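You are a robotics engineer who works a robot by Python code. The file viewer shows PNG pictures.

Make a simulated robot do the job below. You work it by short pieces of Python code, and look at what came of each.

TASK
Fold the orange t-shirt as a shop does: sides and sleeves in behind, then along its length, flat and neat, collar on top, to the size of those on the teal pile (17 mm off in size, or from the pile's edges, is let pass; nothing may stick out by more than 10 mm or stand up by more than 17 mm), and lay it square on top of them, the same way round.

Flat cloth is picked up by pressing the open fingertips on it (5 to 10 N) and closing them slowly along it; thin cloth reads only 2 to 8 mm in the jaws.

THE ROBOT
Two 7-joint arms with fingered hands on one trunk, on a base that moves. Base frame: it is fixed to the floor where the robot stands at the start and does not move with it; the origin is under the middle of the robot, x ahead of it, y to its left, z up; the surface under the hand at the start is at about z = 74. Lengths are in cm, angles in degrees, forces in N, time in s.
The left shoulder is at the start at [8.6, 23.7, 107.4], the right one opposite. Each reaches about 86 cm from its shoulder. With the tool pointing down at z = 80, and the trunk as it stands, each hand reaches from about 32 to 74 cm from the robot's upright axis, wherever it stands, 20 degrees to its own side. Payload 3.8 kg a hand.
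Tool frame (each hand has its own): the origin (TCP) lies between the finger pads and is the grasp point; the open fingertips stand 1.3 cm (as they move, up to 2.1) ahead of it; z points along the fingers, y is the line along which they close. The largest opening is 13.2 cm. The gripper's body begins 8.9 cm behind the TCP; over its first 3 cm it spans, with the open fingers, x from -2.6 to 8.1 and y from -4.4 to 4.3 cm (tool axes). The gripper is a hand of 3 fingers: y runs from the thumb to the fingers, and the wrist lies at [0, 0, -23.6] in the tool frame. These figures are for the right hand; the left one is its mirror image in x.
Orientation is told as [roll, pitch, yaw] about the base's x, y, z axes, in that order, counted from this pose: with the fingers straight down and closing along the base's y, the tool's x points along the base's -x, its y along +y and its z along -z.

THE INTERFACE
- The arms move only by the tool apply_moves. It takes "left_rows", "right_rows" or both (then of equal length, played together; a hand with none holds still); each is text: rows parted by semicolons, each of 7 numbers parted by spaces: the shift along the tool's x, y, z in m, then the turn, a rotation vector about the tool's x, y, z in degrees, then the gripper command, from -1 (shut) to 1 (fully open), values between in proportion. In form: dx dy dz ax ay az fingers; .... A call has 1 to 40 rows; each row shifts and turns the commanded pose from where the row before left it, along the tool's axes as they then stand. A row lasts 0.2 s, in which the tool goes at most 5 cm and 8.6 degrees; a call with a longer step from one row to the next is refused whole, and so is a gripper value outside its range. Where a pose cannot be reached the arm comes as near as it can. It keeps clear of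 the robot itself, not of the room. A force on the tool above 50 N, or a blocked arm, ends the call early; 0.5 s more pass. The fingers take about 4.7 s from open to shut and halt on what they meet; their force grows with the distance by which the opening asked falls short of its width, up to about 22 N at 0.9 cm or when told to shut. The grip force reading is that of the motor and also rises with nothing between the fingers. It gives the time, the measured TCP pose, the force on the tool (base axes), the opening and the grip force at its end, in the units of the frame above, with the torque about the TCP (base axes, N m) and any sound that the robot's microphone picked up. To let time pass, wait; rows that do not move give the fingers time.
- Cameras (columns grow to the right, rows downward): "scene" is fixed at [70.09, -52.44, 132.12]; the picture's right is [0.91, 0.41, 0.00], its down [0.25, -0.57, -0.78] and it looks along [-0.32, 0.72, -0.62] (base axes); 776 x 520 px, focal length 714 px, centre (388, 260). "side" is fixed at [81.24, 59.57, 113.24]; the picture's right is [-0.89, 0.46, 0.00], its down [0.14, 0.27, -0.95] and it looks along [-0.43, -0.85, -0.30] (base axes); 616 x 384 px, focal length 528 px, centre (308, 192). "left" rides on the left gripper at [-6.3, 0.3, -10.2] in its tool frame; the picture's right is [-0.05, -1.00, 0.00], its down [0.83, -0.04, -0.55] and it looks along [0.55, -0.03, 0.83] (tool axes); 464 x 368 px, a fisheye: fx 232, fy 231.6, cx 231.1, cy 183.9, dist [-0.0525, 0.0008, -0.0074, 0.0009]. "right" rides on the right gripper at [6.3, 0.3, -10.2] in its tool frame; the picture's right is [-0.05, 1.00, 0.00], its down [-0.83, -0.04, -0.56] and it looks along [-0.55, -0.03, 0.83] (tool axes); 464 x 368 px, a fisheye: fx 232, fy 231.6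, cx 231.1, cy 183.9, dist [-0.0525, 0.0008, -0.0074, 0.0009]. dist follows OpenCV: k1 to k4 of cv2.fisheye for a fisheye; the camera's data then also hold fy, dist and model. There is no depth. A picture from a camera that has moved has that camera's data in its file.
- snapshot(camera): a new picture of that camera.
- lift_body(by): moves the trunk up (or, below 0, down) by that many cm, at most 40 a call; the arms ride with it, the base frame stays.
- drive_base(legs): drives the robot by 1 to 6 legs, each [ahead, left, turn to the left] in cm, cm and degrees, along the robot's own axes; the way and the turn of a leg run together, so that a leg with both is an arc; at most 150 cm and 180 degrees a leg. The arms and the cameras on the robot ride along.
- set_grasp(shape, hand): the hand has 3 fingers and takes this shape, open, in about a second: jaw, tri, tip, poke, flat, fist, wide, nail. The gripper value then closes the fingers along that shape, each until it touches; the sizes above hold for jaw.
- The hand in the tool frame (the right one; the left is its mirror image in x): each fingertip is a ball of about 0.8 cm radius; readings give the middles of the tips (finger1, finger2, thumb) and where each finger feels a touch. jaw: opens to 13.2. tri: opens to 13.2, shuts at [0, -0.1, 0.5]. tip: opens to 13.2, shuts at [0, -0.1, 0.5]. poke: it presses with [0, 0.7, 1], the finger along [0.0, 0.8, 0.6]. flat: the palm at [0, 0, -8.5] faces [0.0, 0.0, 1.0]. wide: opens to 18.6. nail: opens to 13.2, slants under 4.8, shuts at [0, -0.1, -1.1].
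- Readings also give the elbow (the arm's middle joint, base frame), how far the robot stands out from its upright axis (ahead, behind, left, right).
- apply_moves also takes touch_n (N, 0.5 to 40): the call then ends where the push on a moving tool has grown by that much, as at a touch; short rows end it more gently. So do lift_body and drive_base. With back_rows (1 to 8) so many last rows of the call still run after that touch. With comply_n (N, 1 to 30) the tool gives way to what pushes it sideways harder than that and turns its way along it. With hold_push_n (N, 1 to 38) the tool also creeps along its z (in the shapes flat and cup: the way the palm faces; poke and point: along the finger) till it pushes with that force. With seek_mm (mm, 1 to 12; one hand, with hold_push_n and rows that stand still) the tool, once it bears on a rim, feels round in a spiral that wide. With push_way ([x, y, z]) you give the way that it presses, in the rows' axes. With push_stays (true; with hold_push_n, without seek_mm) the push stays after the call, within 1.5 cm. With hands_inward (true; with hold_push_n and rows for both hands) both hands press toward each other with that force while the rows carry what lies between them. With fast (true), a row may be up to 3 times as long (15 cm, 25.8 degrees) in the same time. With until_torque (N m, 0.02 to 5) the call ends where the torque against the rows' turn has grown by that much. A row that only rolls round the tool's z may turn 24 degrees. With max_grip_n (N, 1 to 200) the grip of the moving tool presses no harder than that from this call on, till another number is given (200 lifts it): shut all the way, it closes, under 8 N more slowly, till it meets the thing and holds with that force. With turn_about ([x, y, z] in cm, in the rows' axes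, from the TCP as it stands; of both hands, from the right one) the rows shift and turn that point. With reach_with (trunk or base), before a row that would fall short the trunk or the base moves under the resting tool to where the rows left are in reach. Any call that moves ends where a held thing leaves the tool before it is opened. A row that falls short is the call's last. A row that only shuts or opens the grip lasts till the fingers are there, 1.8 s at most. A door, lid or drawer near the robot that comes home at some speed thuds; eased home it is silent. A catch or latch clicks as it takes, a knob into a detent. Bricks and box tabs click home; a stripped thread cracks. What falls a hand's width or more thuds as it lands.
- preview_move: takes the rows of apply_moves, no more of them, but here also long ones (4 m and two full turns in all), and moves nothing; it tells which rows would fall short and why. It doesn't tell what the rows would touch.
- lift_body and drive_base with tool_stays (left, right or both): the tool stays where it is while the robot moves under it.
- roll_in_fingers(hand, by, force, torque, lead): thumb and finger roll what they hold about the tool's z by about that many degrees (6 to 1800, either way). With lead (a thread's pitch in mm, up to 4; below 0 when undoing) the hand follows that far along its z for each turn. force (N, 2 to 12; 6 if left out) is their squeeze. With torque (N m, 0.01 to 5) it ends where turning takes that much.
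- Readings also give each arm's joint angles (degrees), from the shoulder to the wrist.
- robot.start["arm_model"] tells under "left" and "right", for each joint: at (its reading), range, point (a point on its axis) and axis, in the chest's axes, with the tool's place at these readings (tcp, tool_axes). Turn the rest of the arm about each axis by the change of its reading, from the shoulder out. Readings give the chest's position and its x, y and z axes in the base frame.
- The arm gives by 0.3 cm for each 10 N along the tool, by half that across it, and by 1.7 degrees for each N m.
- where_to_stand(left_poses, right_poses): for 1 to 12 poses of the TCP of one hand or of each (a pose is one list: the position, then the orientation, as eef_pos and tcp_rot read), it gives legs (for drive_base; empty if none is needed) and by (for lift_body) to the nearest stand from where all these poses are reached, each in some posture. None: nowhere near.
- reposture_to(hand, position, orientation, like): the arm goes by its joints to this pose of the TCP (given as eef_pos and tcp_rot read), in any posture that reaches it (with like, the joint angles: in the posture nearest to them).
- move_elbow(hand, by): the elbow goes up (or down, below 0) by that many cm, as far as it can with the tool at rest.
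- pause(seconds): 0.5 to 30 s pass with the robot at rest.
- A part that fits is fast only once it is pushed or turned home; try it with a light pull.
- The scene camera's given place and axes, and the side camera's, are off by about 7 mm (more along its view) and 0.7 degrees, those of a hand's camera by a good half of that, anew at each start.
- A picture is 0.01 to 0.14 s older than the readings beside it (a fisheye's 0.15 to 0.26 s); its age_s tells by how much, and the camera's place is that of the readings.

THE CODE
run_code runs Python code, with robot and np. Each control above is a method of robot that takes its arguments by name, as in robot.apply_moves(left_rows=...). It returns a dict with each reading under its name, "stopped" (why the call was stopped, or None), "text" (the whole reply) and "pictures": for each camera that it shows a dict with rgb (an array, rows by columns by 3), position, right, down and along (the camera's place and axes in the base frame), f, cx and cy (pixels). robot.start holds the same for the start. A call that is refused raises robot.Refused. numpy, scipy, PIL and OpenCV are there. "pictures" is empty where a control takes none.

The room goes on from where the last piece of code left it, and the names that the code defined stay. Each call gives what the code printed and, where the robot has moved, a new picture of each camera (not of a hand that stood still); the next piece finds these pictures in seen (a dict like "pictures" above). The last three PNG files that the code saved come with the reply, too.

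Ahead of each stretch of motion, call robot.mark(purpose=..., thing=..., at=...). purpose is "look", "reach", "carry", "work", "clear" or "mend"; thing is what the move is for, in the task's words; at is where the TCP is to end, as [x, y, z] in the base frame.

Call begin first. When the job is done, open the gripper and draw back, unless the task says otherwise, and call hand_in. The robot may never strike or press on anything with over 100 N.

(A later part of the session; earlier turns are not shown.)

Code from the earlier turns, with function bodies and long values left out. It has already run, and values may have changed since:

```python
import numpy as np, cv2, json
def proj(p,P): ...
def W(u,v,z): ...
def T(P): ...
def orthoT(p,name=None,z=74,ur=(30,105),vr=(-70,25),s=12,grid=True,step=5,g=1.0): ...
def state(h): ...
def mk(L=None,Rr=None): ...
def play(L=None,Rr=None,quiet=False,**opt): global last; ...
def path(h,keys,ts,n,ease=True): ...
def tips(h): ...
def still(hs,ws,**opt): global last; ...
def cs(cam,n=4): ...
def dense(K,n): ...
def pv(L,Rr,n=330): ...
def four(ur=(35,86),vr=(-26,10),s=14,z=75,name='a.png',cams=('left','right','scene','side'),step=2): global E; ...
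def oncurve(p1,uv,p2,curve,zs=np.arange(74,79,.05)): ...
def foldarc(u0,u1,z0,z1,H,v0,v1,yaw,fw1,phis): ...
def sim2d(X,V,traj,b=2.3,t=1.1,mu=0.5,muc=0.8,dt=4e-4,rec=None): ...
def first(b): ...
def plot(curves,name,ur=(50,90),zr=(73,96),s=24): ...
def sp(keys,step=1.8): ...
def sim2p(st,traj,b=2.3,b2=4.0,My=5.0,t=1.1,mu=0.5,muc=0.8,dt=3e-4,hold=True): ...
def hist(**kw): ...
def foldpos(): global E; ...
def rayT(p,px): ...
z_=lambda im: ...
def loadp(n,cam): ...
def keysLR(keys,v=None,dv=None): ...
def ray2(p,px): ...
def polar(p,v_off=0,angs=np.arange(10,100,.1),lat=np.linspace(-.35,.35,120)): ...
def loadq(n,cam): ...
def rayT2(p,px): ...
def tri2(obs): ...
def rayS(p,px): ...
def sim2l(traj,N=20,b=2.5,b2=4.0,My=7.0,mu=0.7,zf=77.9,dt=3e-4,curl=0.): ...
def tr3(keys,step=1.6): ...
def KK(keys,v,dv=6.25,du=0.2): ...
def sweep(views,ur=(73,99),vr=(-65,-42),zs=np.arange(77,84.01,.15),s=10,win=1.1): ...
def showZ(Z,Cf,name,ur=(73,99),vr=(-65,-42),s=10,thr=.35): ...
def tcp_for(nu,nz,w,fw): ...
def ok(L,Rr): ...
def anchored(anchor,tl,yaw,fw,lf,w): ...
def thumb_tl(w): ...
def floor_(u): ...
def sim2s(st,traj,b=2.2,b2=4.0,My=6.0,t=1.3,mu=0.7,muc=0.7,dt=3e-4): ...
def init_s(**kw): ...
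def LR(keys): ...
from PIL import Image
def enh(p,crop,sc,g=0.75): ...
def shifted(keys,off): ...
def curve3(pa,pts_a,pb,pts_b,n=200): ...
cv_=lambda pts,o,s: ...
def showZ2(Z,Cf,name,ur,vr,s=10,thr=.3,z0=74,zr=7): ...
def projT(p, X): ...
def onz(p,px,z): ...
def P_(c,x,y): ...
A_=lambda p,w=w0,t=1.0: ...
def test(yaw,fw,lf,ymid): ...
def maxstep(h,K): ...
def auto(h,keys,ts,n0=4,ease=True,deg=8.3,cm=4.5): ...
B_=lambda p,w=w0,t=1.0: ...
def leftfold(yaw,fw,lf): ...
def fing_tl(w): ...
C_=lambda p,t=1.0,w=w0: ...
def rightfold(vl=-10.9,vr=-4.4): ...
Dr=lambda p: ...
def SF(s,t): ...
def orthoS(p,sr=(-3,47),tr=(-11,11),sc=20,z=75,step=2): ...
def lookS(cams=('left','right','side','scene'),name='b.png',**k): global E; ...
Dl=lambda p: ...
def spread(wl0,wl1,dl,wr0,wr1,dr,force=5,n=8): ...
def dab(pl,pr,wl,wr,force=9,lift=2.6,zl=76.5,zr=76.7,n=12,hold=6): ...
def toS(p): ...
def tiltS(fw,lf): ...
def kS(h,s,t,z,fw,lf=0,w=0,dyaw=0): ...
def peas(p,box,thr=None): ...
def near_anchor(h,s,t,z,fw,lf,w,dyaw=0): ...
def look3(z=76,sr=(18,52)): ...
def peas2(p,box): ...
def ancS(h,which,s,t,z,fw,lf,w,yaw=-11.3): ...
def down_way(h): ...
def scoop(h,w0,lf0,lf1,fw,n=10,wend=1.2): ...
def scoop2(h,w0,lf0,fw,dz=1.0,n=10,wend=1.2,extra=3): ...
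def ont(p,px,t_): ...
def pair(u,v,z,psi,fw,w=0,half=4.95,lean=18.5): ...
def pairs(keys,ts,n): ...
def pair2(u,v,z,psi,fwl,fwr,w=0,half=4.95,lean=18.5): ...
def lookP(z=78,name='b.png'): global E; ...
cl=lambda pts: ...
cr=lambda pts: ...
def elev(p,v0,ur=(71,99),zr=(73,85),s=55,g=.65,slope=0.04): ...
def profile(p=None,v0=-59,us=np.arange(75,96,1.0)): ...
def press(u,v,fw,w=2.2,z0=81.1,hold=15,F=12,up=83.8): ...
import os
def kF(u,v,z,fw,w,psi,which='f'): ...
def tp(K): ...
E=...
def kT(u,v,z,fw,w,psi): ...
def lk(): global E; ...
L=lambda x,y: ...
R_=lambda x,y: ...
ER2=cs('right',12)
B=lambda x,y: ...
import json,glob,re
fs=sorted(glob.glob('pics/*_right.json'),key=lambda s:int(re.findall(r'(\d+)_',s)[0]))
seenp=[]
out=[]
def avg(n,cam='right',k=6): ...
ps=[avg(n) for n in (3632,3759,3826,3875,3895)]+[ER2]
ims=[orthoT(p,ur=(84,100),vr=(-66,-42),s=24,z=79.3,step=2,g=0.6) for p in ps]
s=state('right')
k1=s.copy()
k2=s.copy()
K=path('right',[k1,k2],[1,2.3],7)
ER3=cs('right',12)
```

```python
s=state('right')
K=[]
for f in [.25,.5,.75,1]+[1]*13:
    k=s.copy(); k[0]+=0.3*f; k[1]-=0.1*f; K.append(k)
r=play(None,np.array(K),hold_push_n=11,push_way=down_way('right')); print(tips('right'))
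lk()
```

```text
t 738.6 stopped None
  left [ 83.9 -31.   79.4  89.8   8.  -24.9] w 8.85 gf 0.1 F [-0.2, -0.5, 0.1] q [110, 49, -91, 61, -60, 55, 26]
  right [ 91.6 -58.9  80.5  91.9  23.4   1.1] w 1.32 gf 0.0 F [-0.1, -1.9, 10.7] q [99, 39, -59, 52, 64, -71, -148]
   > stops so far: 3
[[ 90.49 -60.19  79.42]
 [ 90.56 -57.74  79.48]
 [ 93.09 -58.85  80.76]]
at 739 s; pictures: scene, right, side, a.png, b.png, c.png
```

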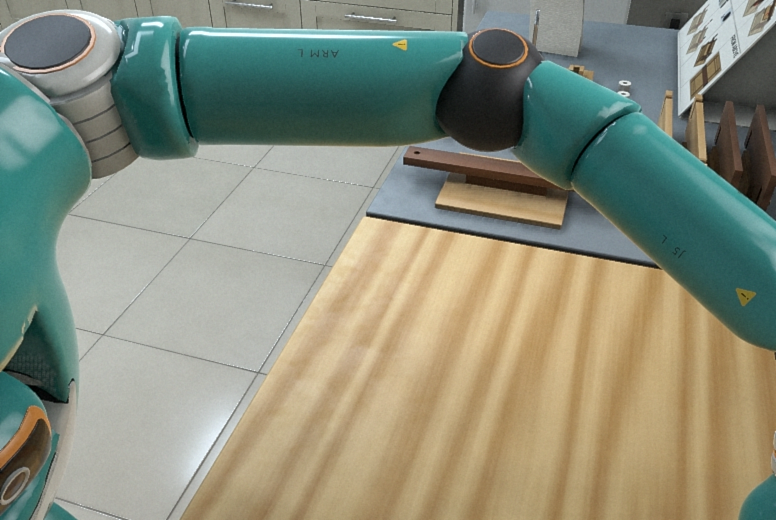

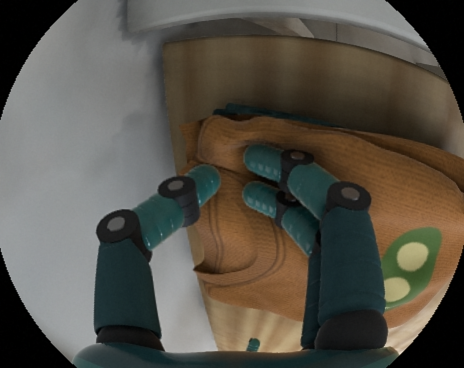

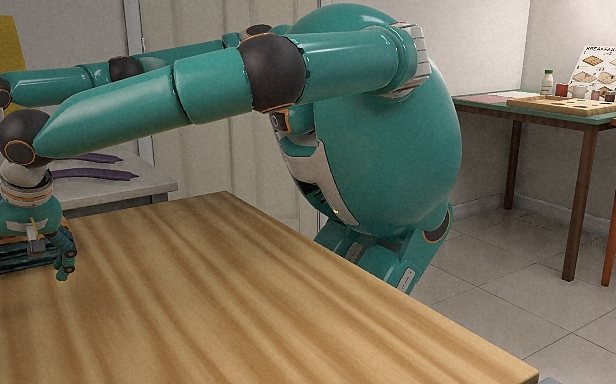

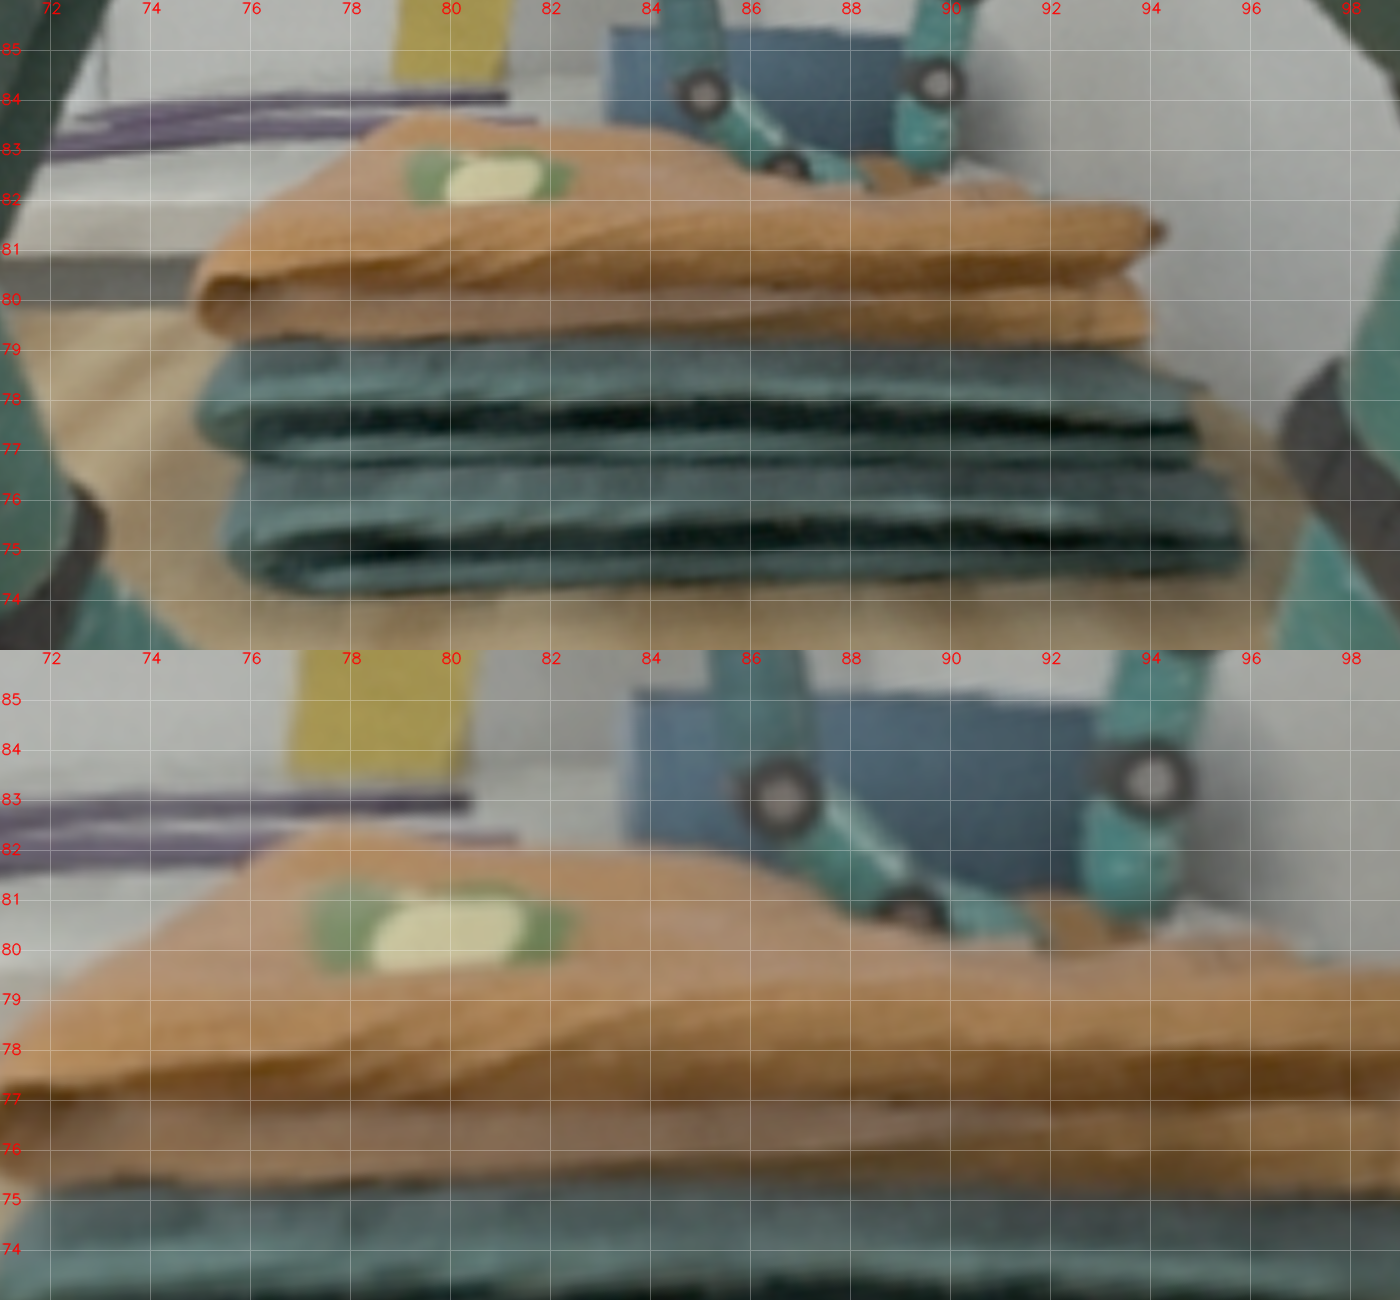

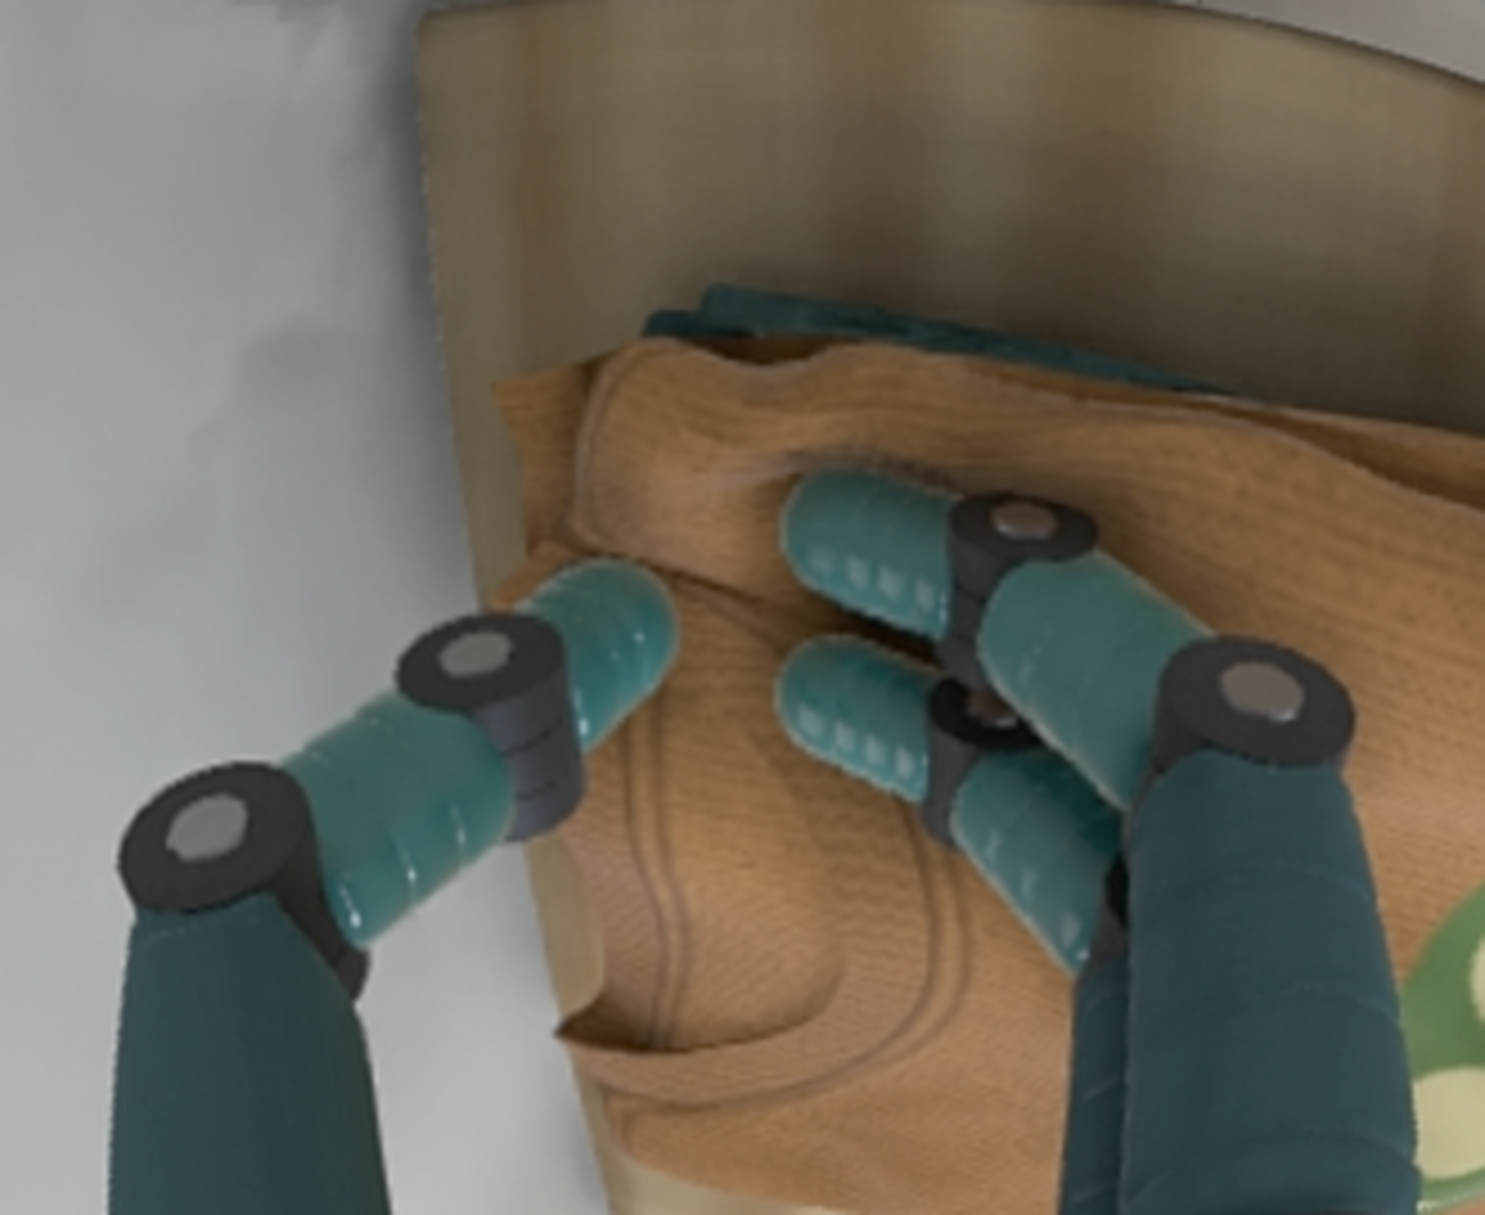

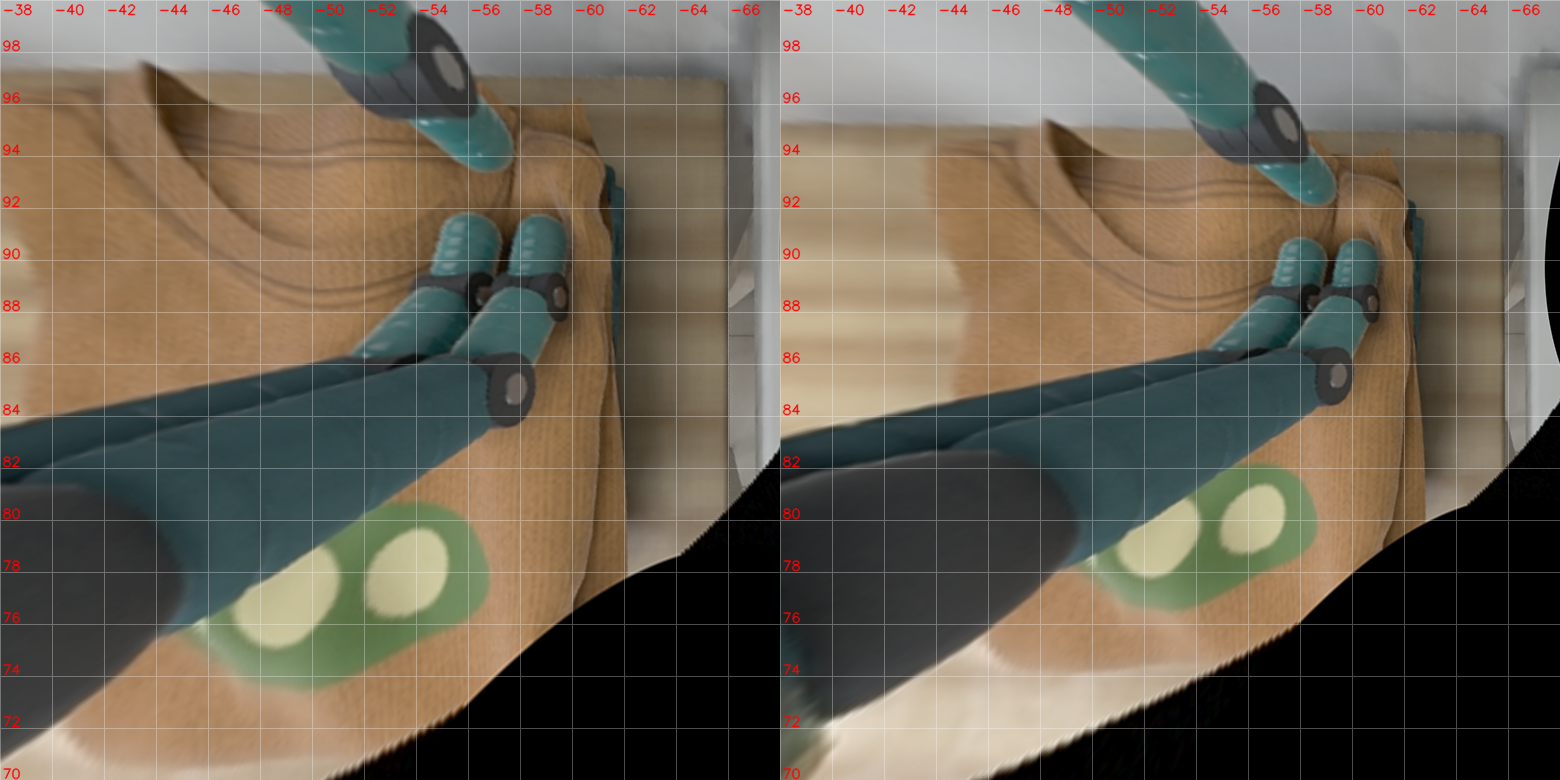

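```python
s=state('right')
kP=anchored([80.2,-63.1,82.8],thumb_tl(7.5),91,6,24,7.5); print(np.round(kP,1))
k0=s.copy(); k0[2]+=2.0; k0[0]-=0.1
k1=s.copy(); k1[2]=84.8; k1[0]-=0.8; k1[1]-=0.2
km=np.array([83.5,-61.8,85.6,91.5,14,11,4.4])
K=auto('right',[k0,k1,km,kP],[0.9,1.8,3.8,5.8],15); tp(K)
t=robot.preview_move(**mk(None,K))['text']; print(t[:300])
if 'every row' in t:
    robot.mark(purpose='mend',thing='orange t-shirt: reach its lower half at the right edge, to draw the hem corner in',at=[float(x) for x in W(*kP[:3])])
    r=play(None,K); lk(); print(tips('right'),T(E['right']['position']))
    Image.fromarray(np.vstack([elev(E['right'],-61.5,ur=(71,99),zr=(73,86),s=50),elev(E['left'],-59,zr=(73,86),s=50)])).save('a.png')
```

```text
[ 75.6 -63.2  82.6  91.    6.   24.    7.5]
[ 91.6 -58.9  80.7  91.9  23.4   1.1   1.2] [ 90.5 -59.   79.7] [ 93.  -58.9  80.9]
[ 91.5 -58.9  81.3  91.9  23.4   1.1   1.2] [ 90.5 -59.   80.3] [ 93.  -58.9  81.5]
[ 91.5 -58.9  82.2  91.9  23.4   1.1   1.2] [ 90.4 -59.   81.3] [ 93.  -58.9  82.5]
[ 91.3 -59.   83.6  91.9  23.4   1.1   1.2] [ 90.2 -59.   82.6] [ 92.8 -58.9  83.8]
[ 90.8 -59.1  84.7  91.9  23.4   1.1   1.2] [ 89.8 -59.1  83.8] [ 92.3 -59.1  85. ]
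[ 89.9 -59.4  85.1  91.9  22.7   1.8   1.4] [ 88.8 -59.5  84.1] [ 91.5 -59.4  85.3]
[ 88.3 -60.1  85.3  91.8  20.5   3.9   2.2] [ 86.8 -60.1  84.2] [ 90.3 -60.   85.7]
[ 86.3 -60.9  85.5  91.7  17.7   6.8   3.1] [ 84.3 -60.9  84.3] [ 88.7 -60.8  85.9]
[ 84.3 -61.6  85.6  91.6  15.    9.8   4.1] [ 81.7 -61.5  84.4] [ 87.2 -61.5  86. ]
[ 82.5 -62.   85.5  91.4  12.9  12.5   4.8] [ 79.5 -61.9  84.4] [ 85.7 -62.   85.9]
[ 80.7 -62.4  85.1  91.3  10.9  15.4   5.5] [ 77.3 -62.3  84. ] [ 84.3 -62.3  85.5]
[ 78.8 -62.8  84.4  91.2   9.1  18.4   6.3] [ 75.1 -62.6  83.3] [ 82.8 -62.7  84.7]
[ 77.2 -63.   83.5  91.1   7.4  21.3   6.9] [ 73.  -62.8  82.5] [ 81.5 -62.9  83.8]
[ 76.1 -63.2  82.9  91.    6.4  23.2   7.3] [ 71.7 -63.   82. ] [ 80.6 -63.1  83.1]
[ 75.6 -63.2  82.6  91.    6.   24.    7.5] [ 71.2 -63.   81.7] [ 80.2 -63.1  82.8]
every row is in reach
right fingertips at the last pose, as now bent (base frame): [[81.0, -55.5, 80.9], [80.8, -53.3, 81.9], [83.7, -54.2, 81.8]]
t 742.0 stopped None
  left [ 84.  -31.   79.3  89.8   7.9 -24.9] w 8.85 gf 0.1 F [-0.2, -0.3, 0.3] q [110, 49, -91, 61, -60, 55, 26]
  right [ 75.6 -63.3  82.   90.9   5.7  23.6] w 7.44 gf 0.1 F [0.5, 0.1, 0.6] q [80, 64, -43, 85, 93, -79, -147]
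   > stops so far: 3
[[ 71.25 -64.16  80.56]
 [ 71.12 -61.83  81.49]
 [ 80.18 -63.07  82.09]] [ 74.5  -73.    88.76]
at 742 s; pictures: scene, right, side, b.png, c.png, a.png
```

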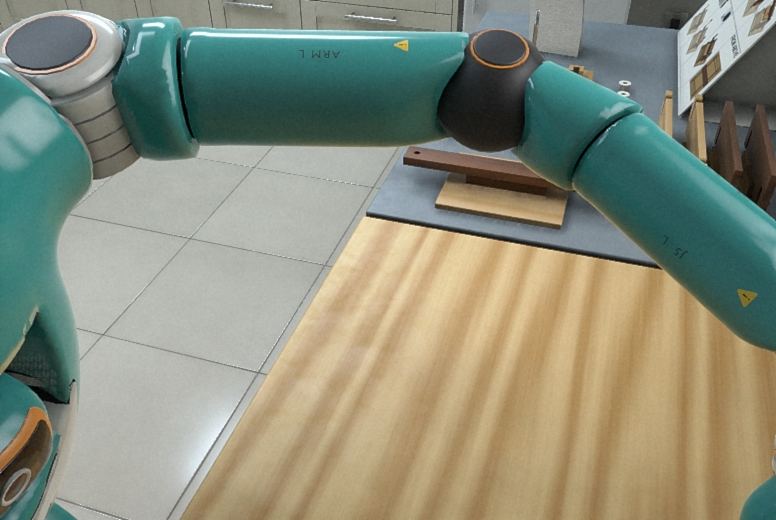

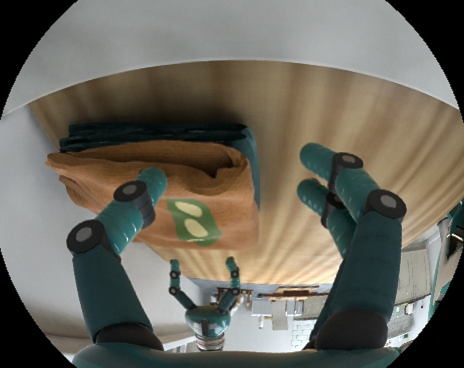

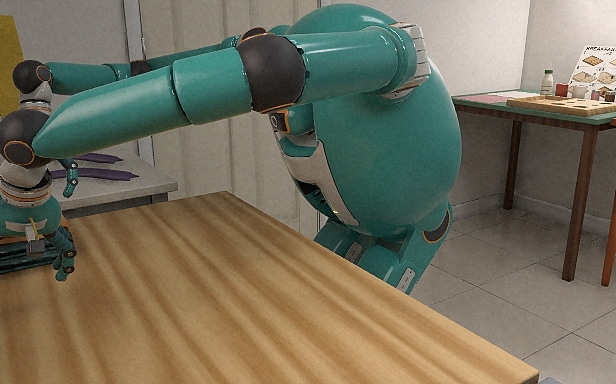

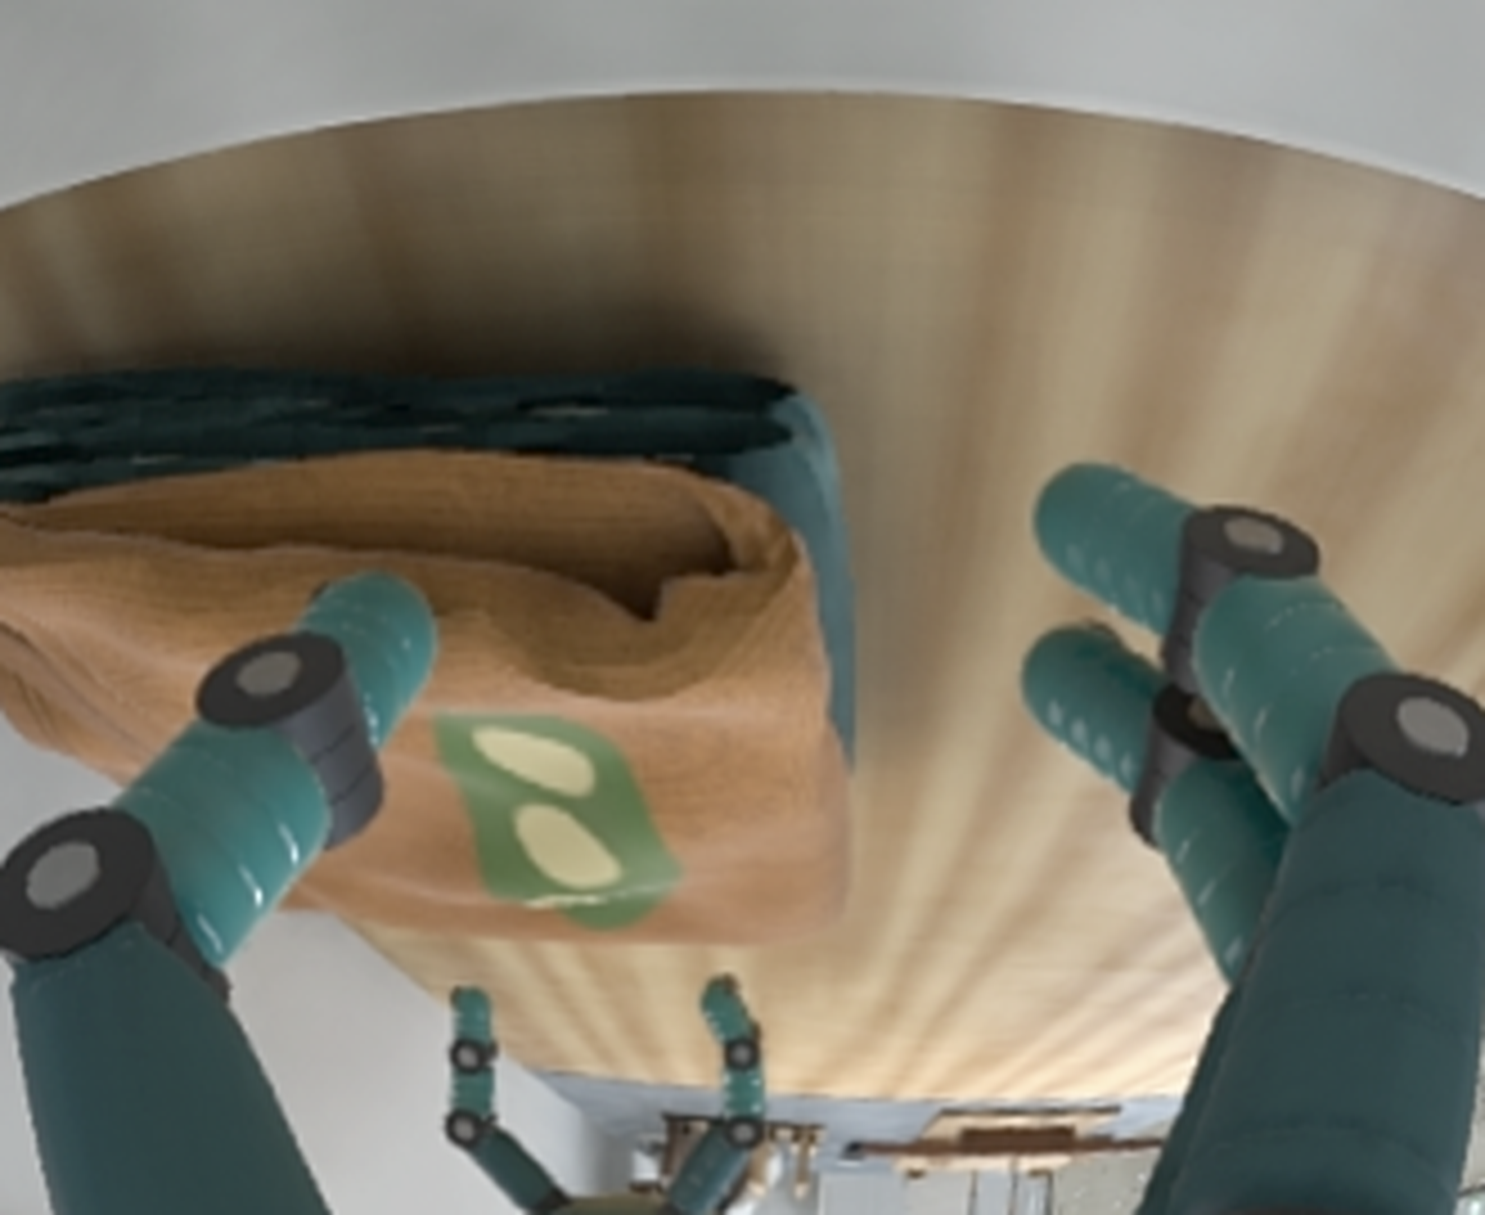

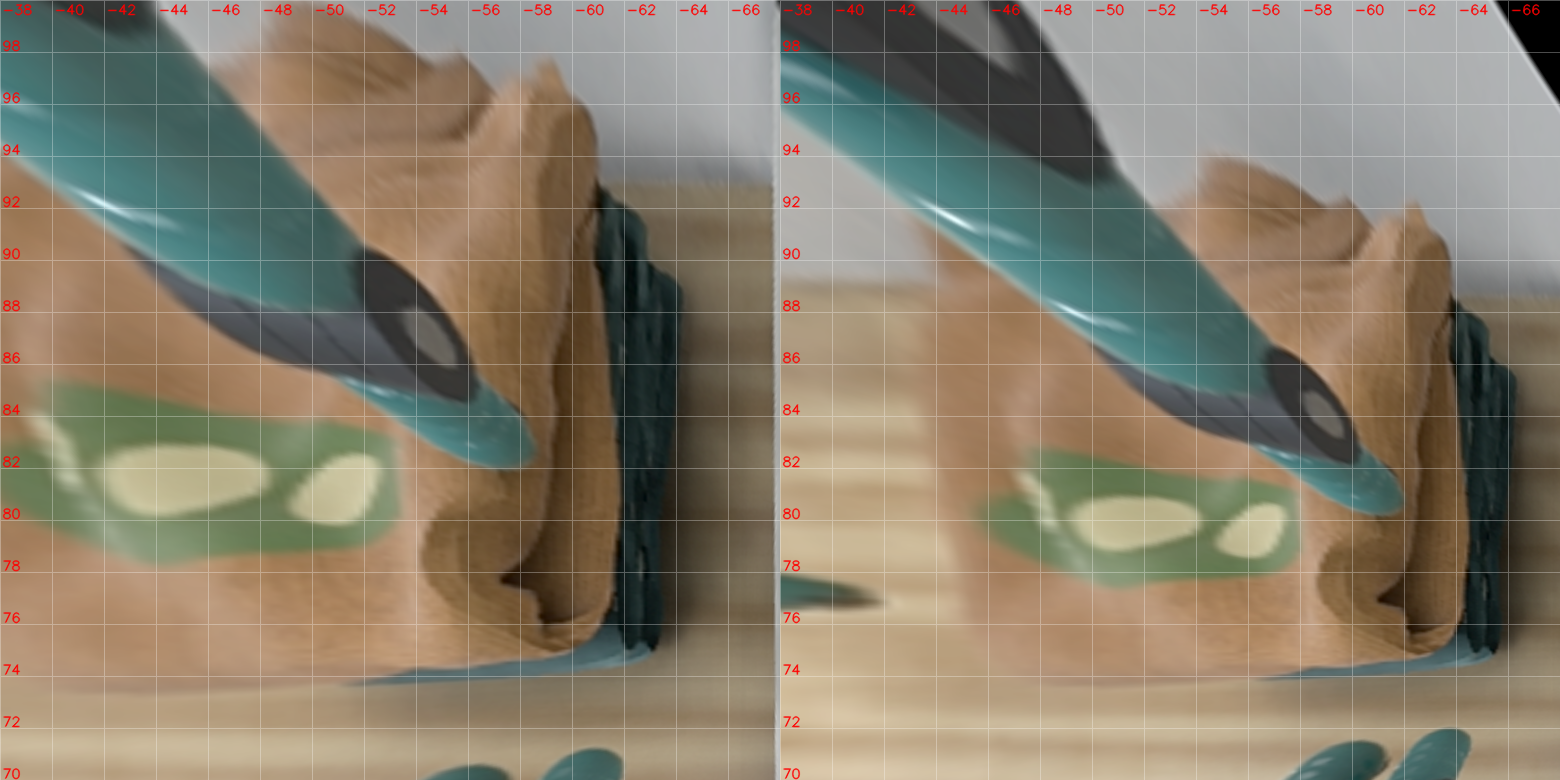

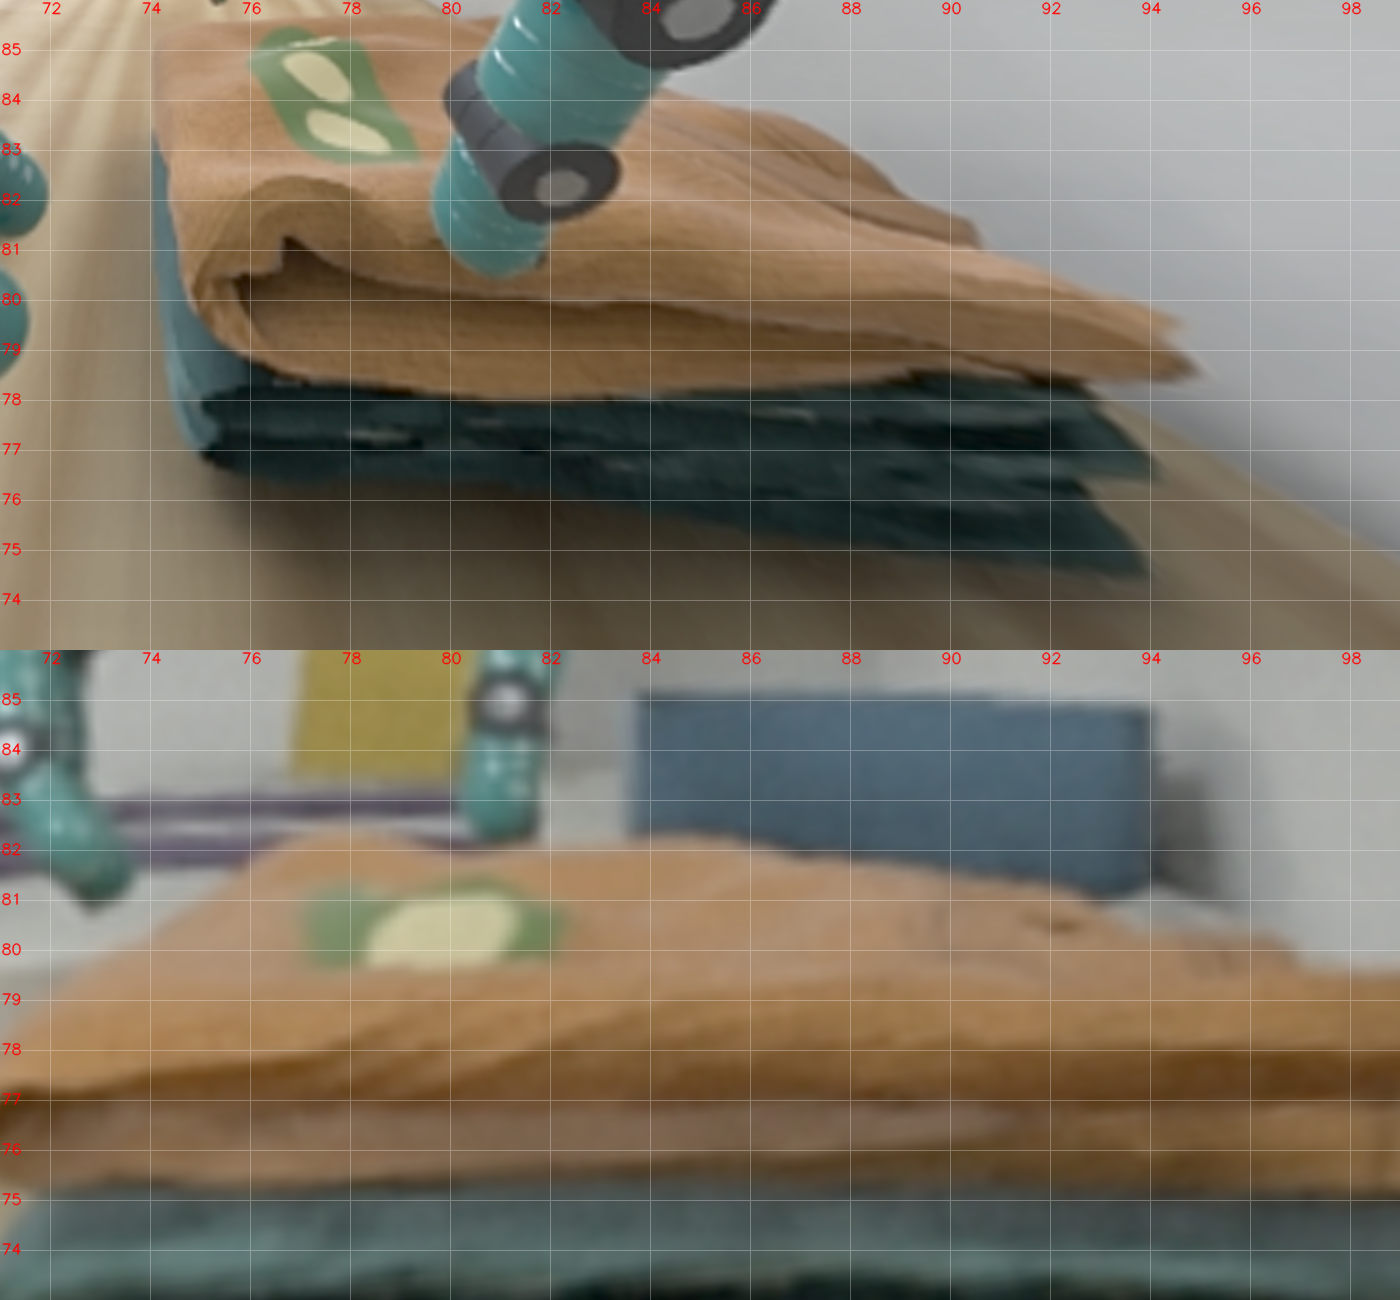

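```python
ER4=cs('right',20)
Image.fromarray(np.array(enh(ER4,(35,115,145,205),15,g=.6))).save('a.png')
Image.fromarray(np.array(enh(E['right'],(35,105,275,260),6,g=.6))).save('b.png')
for n,P in dict(corner=(95.8,-60.3,78.6),tip=(95.7,-57.2,79.5),sh=(93.5,-61.4,79.5),teal=(93.9,-61.3,77.5)).items():
    print(n,np.round((proj(ER4,W(*P))-[35,115]+.5)*15))
```

```text
corner [182. 681.]
tip [ 358. 1024.]
sh [215. 682.]
teal [320. 457.]
at 742 s; pictures: a.png, b.png
```

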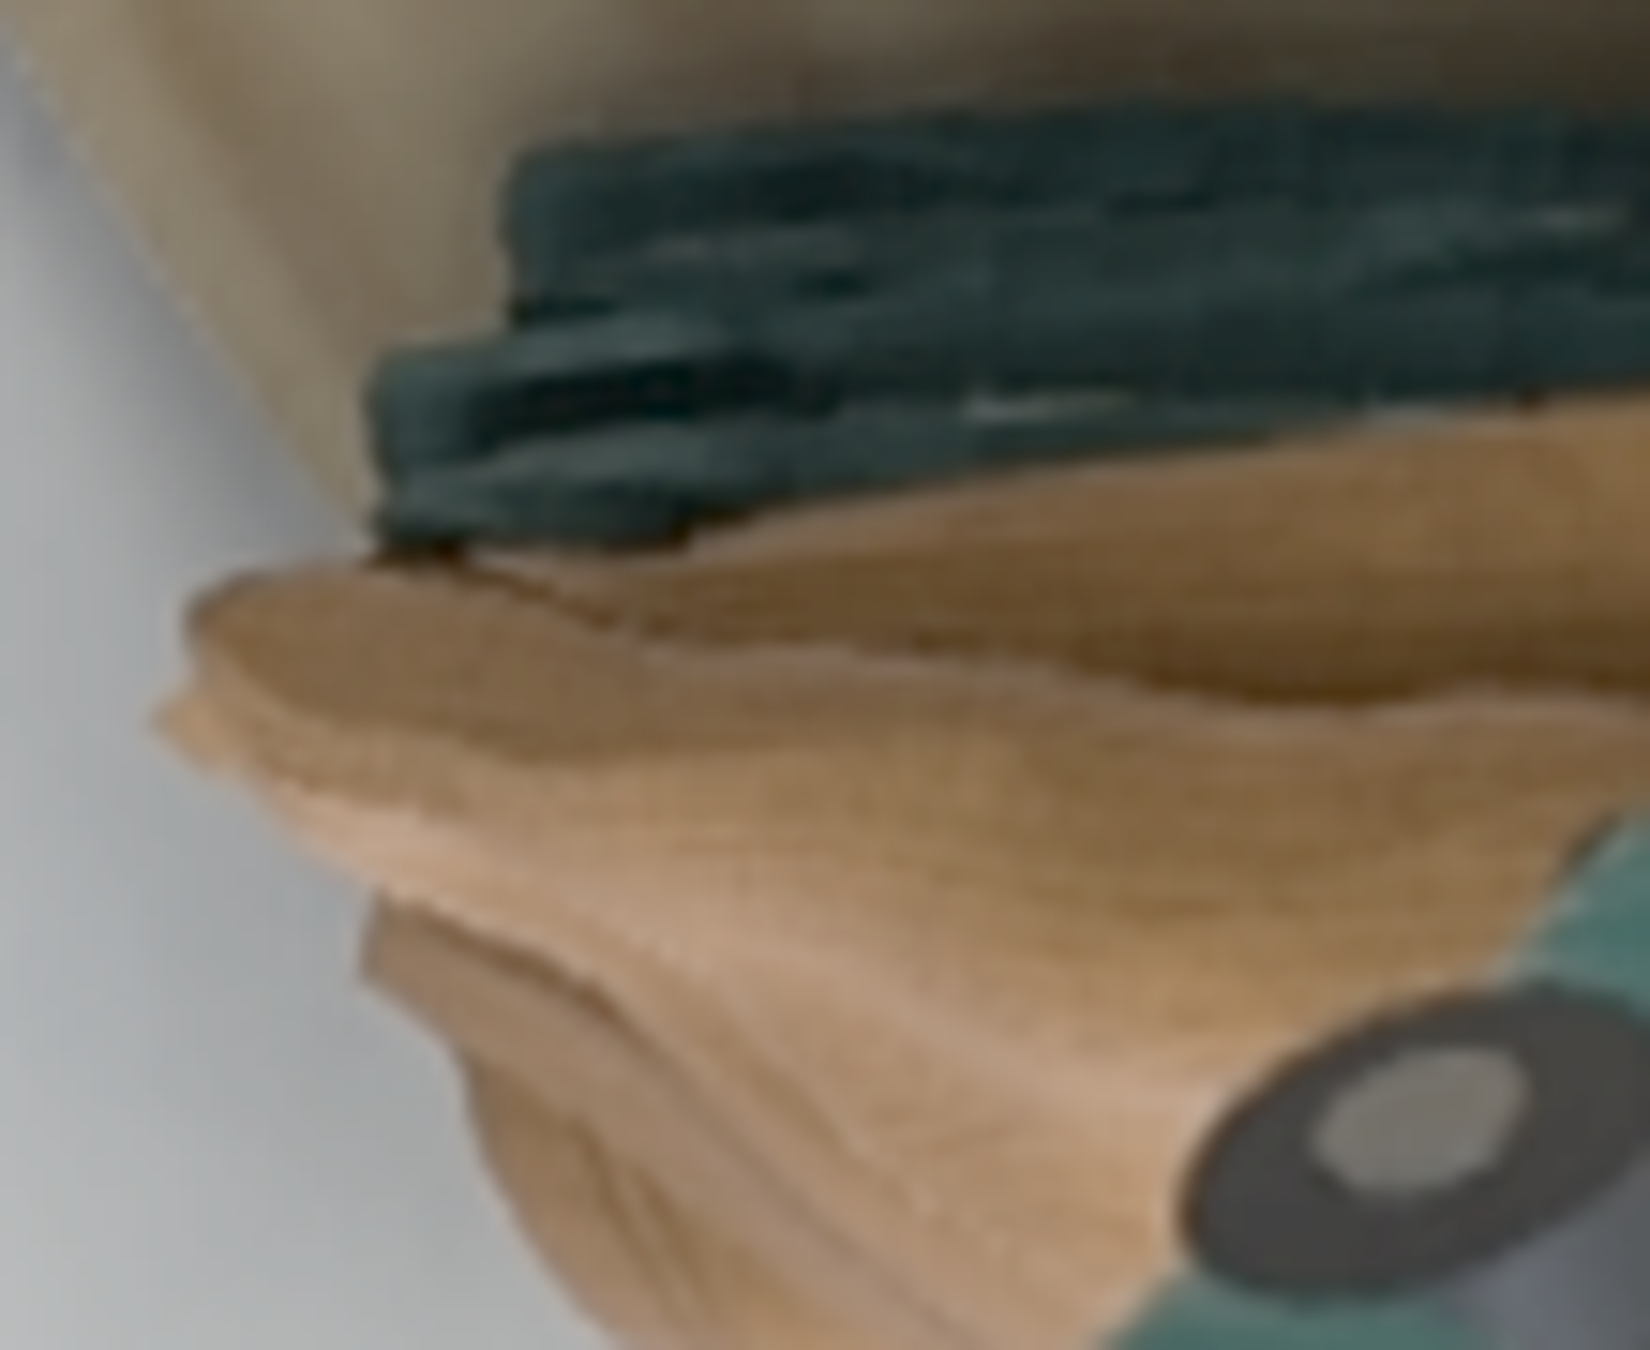

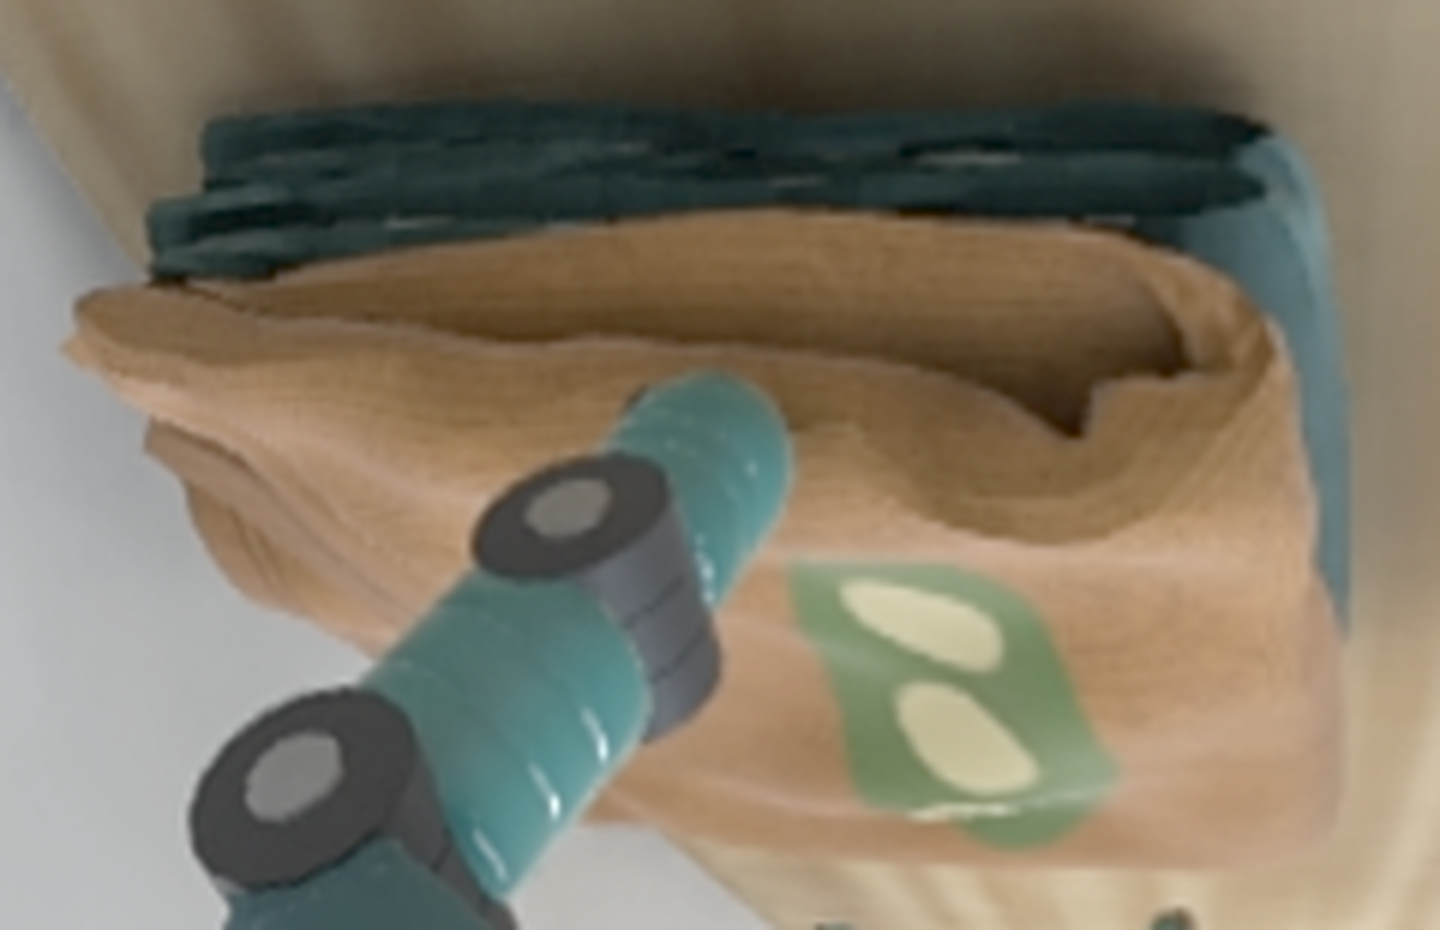

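```python
kt=lambda u,v,z: anchored([u,v,z],thumb_tl(7.5),91,6,24,7.5)
K=auto('right',[kt(80.6,-62.5,80.3),kt(80.8,-61.0,79.6)],[1,2],7); tp(K)
t=robot.preview_move(**mk(None,K))['text']; print(t[:100])
if 'every row' in t:
    r=play(None,K)
    if r['stopped'] is None:
        r=still(['right'],[7.5]*6,hold_push_n=4,push_way=down_way('right')); print(tips('right'))
    ER5=cs('right',12)
    Image.fromarray(np.array(enh(ER5,(30,105,270,260),6,g=.6))).save('b.png')
    Image.fromarray(np.vstack([elev(p,-61.5,ur=(71,99),zr=(74,85),s=50) for p in (ER4,ER5)])).save('a.png')
```

```text
[ 75.6 -63.2  81.7  91.    5.8  23.7   7.5] [ 71.2 -63.   80.8] [ 80.3 -63.1  81.8]
[ 75.8 -63.1  81.   91.    5.9  23.9   7.5] [ 71.4 -62.8  80.1] [ 80.4 -62.9  81.1]
[ 75.9 -62.8  80.4  91.    6.   24.    7.5] [ 71.5 -62.6  79.4] [ 80.5 -62.7  80.5]
[ 76.  -62.4  80.   91.    6.   24.    7.5] [ 71.6 -62.2  79. ] [ 80.6 -62.3  80.1]
[ 76.1 -61.9  79.7  91.    6.   24.    7.5] [ 71.7 -61.7  78.7] [ 80.7 -61.8  79.8]
[ 76.2 -61.4  79.5  91.    6.   24.    7.5] [ 71.7 -61.2  78.6] [ 80.8 -61.3  79.6]
[ 76.2 -61.1  79.4  91.    6.   24.    7.5] [ 71.8 -60.9  78.5] [ 80.8 -61.   79.6]
every row is in reach
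right fingertips at the last pose, as now bent (base frame): [[78.3, -53.7, 78
t 743.9 stopped None
  left [ 84.  -31.   79.3  89.8   7.9 -24.9] w 8.85 gf 0.0 F [-0.2, -0.2, 0.3] q [110, 49, -91, 61, -60, 55, 26]
  right [ 76.2 -61.2  79.4  90.8   6.4  23.8] w 7.47 gf 0.1 F [0.3, -0.7, 1.0] q [79, 60, -44, 84, 90, -76, -146]
   > stops so far: 3
t 745.2 stopped None
  left [ 83.9 -31.   79.3  89.8   7.9 -24.9] w 8.85 gf 0.1 F [-0.1, -0.2, 0.6] q [110, 49, -91, 61, -60, 55, 26]
  right [ 76.2 -61.2  79.3  90.9   6.6  23.9] w 7.62 gf 0.0 F [-0.4, -1.1, 4.0] q [79, 60, -44, 84, 90, -76, -147]
   > stops so far: 3
[[ 71.87 -62.1   77.81]
 [ 71.58 -59.9   78.77]
 [ 80.9  -61.12  79.48]]
at 745 s; pictures: scene, right, side, b.png, a.png
```

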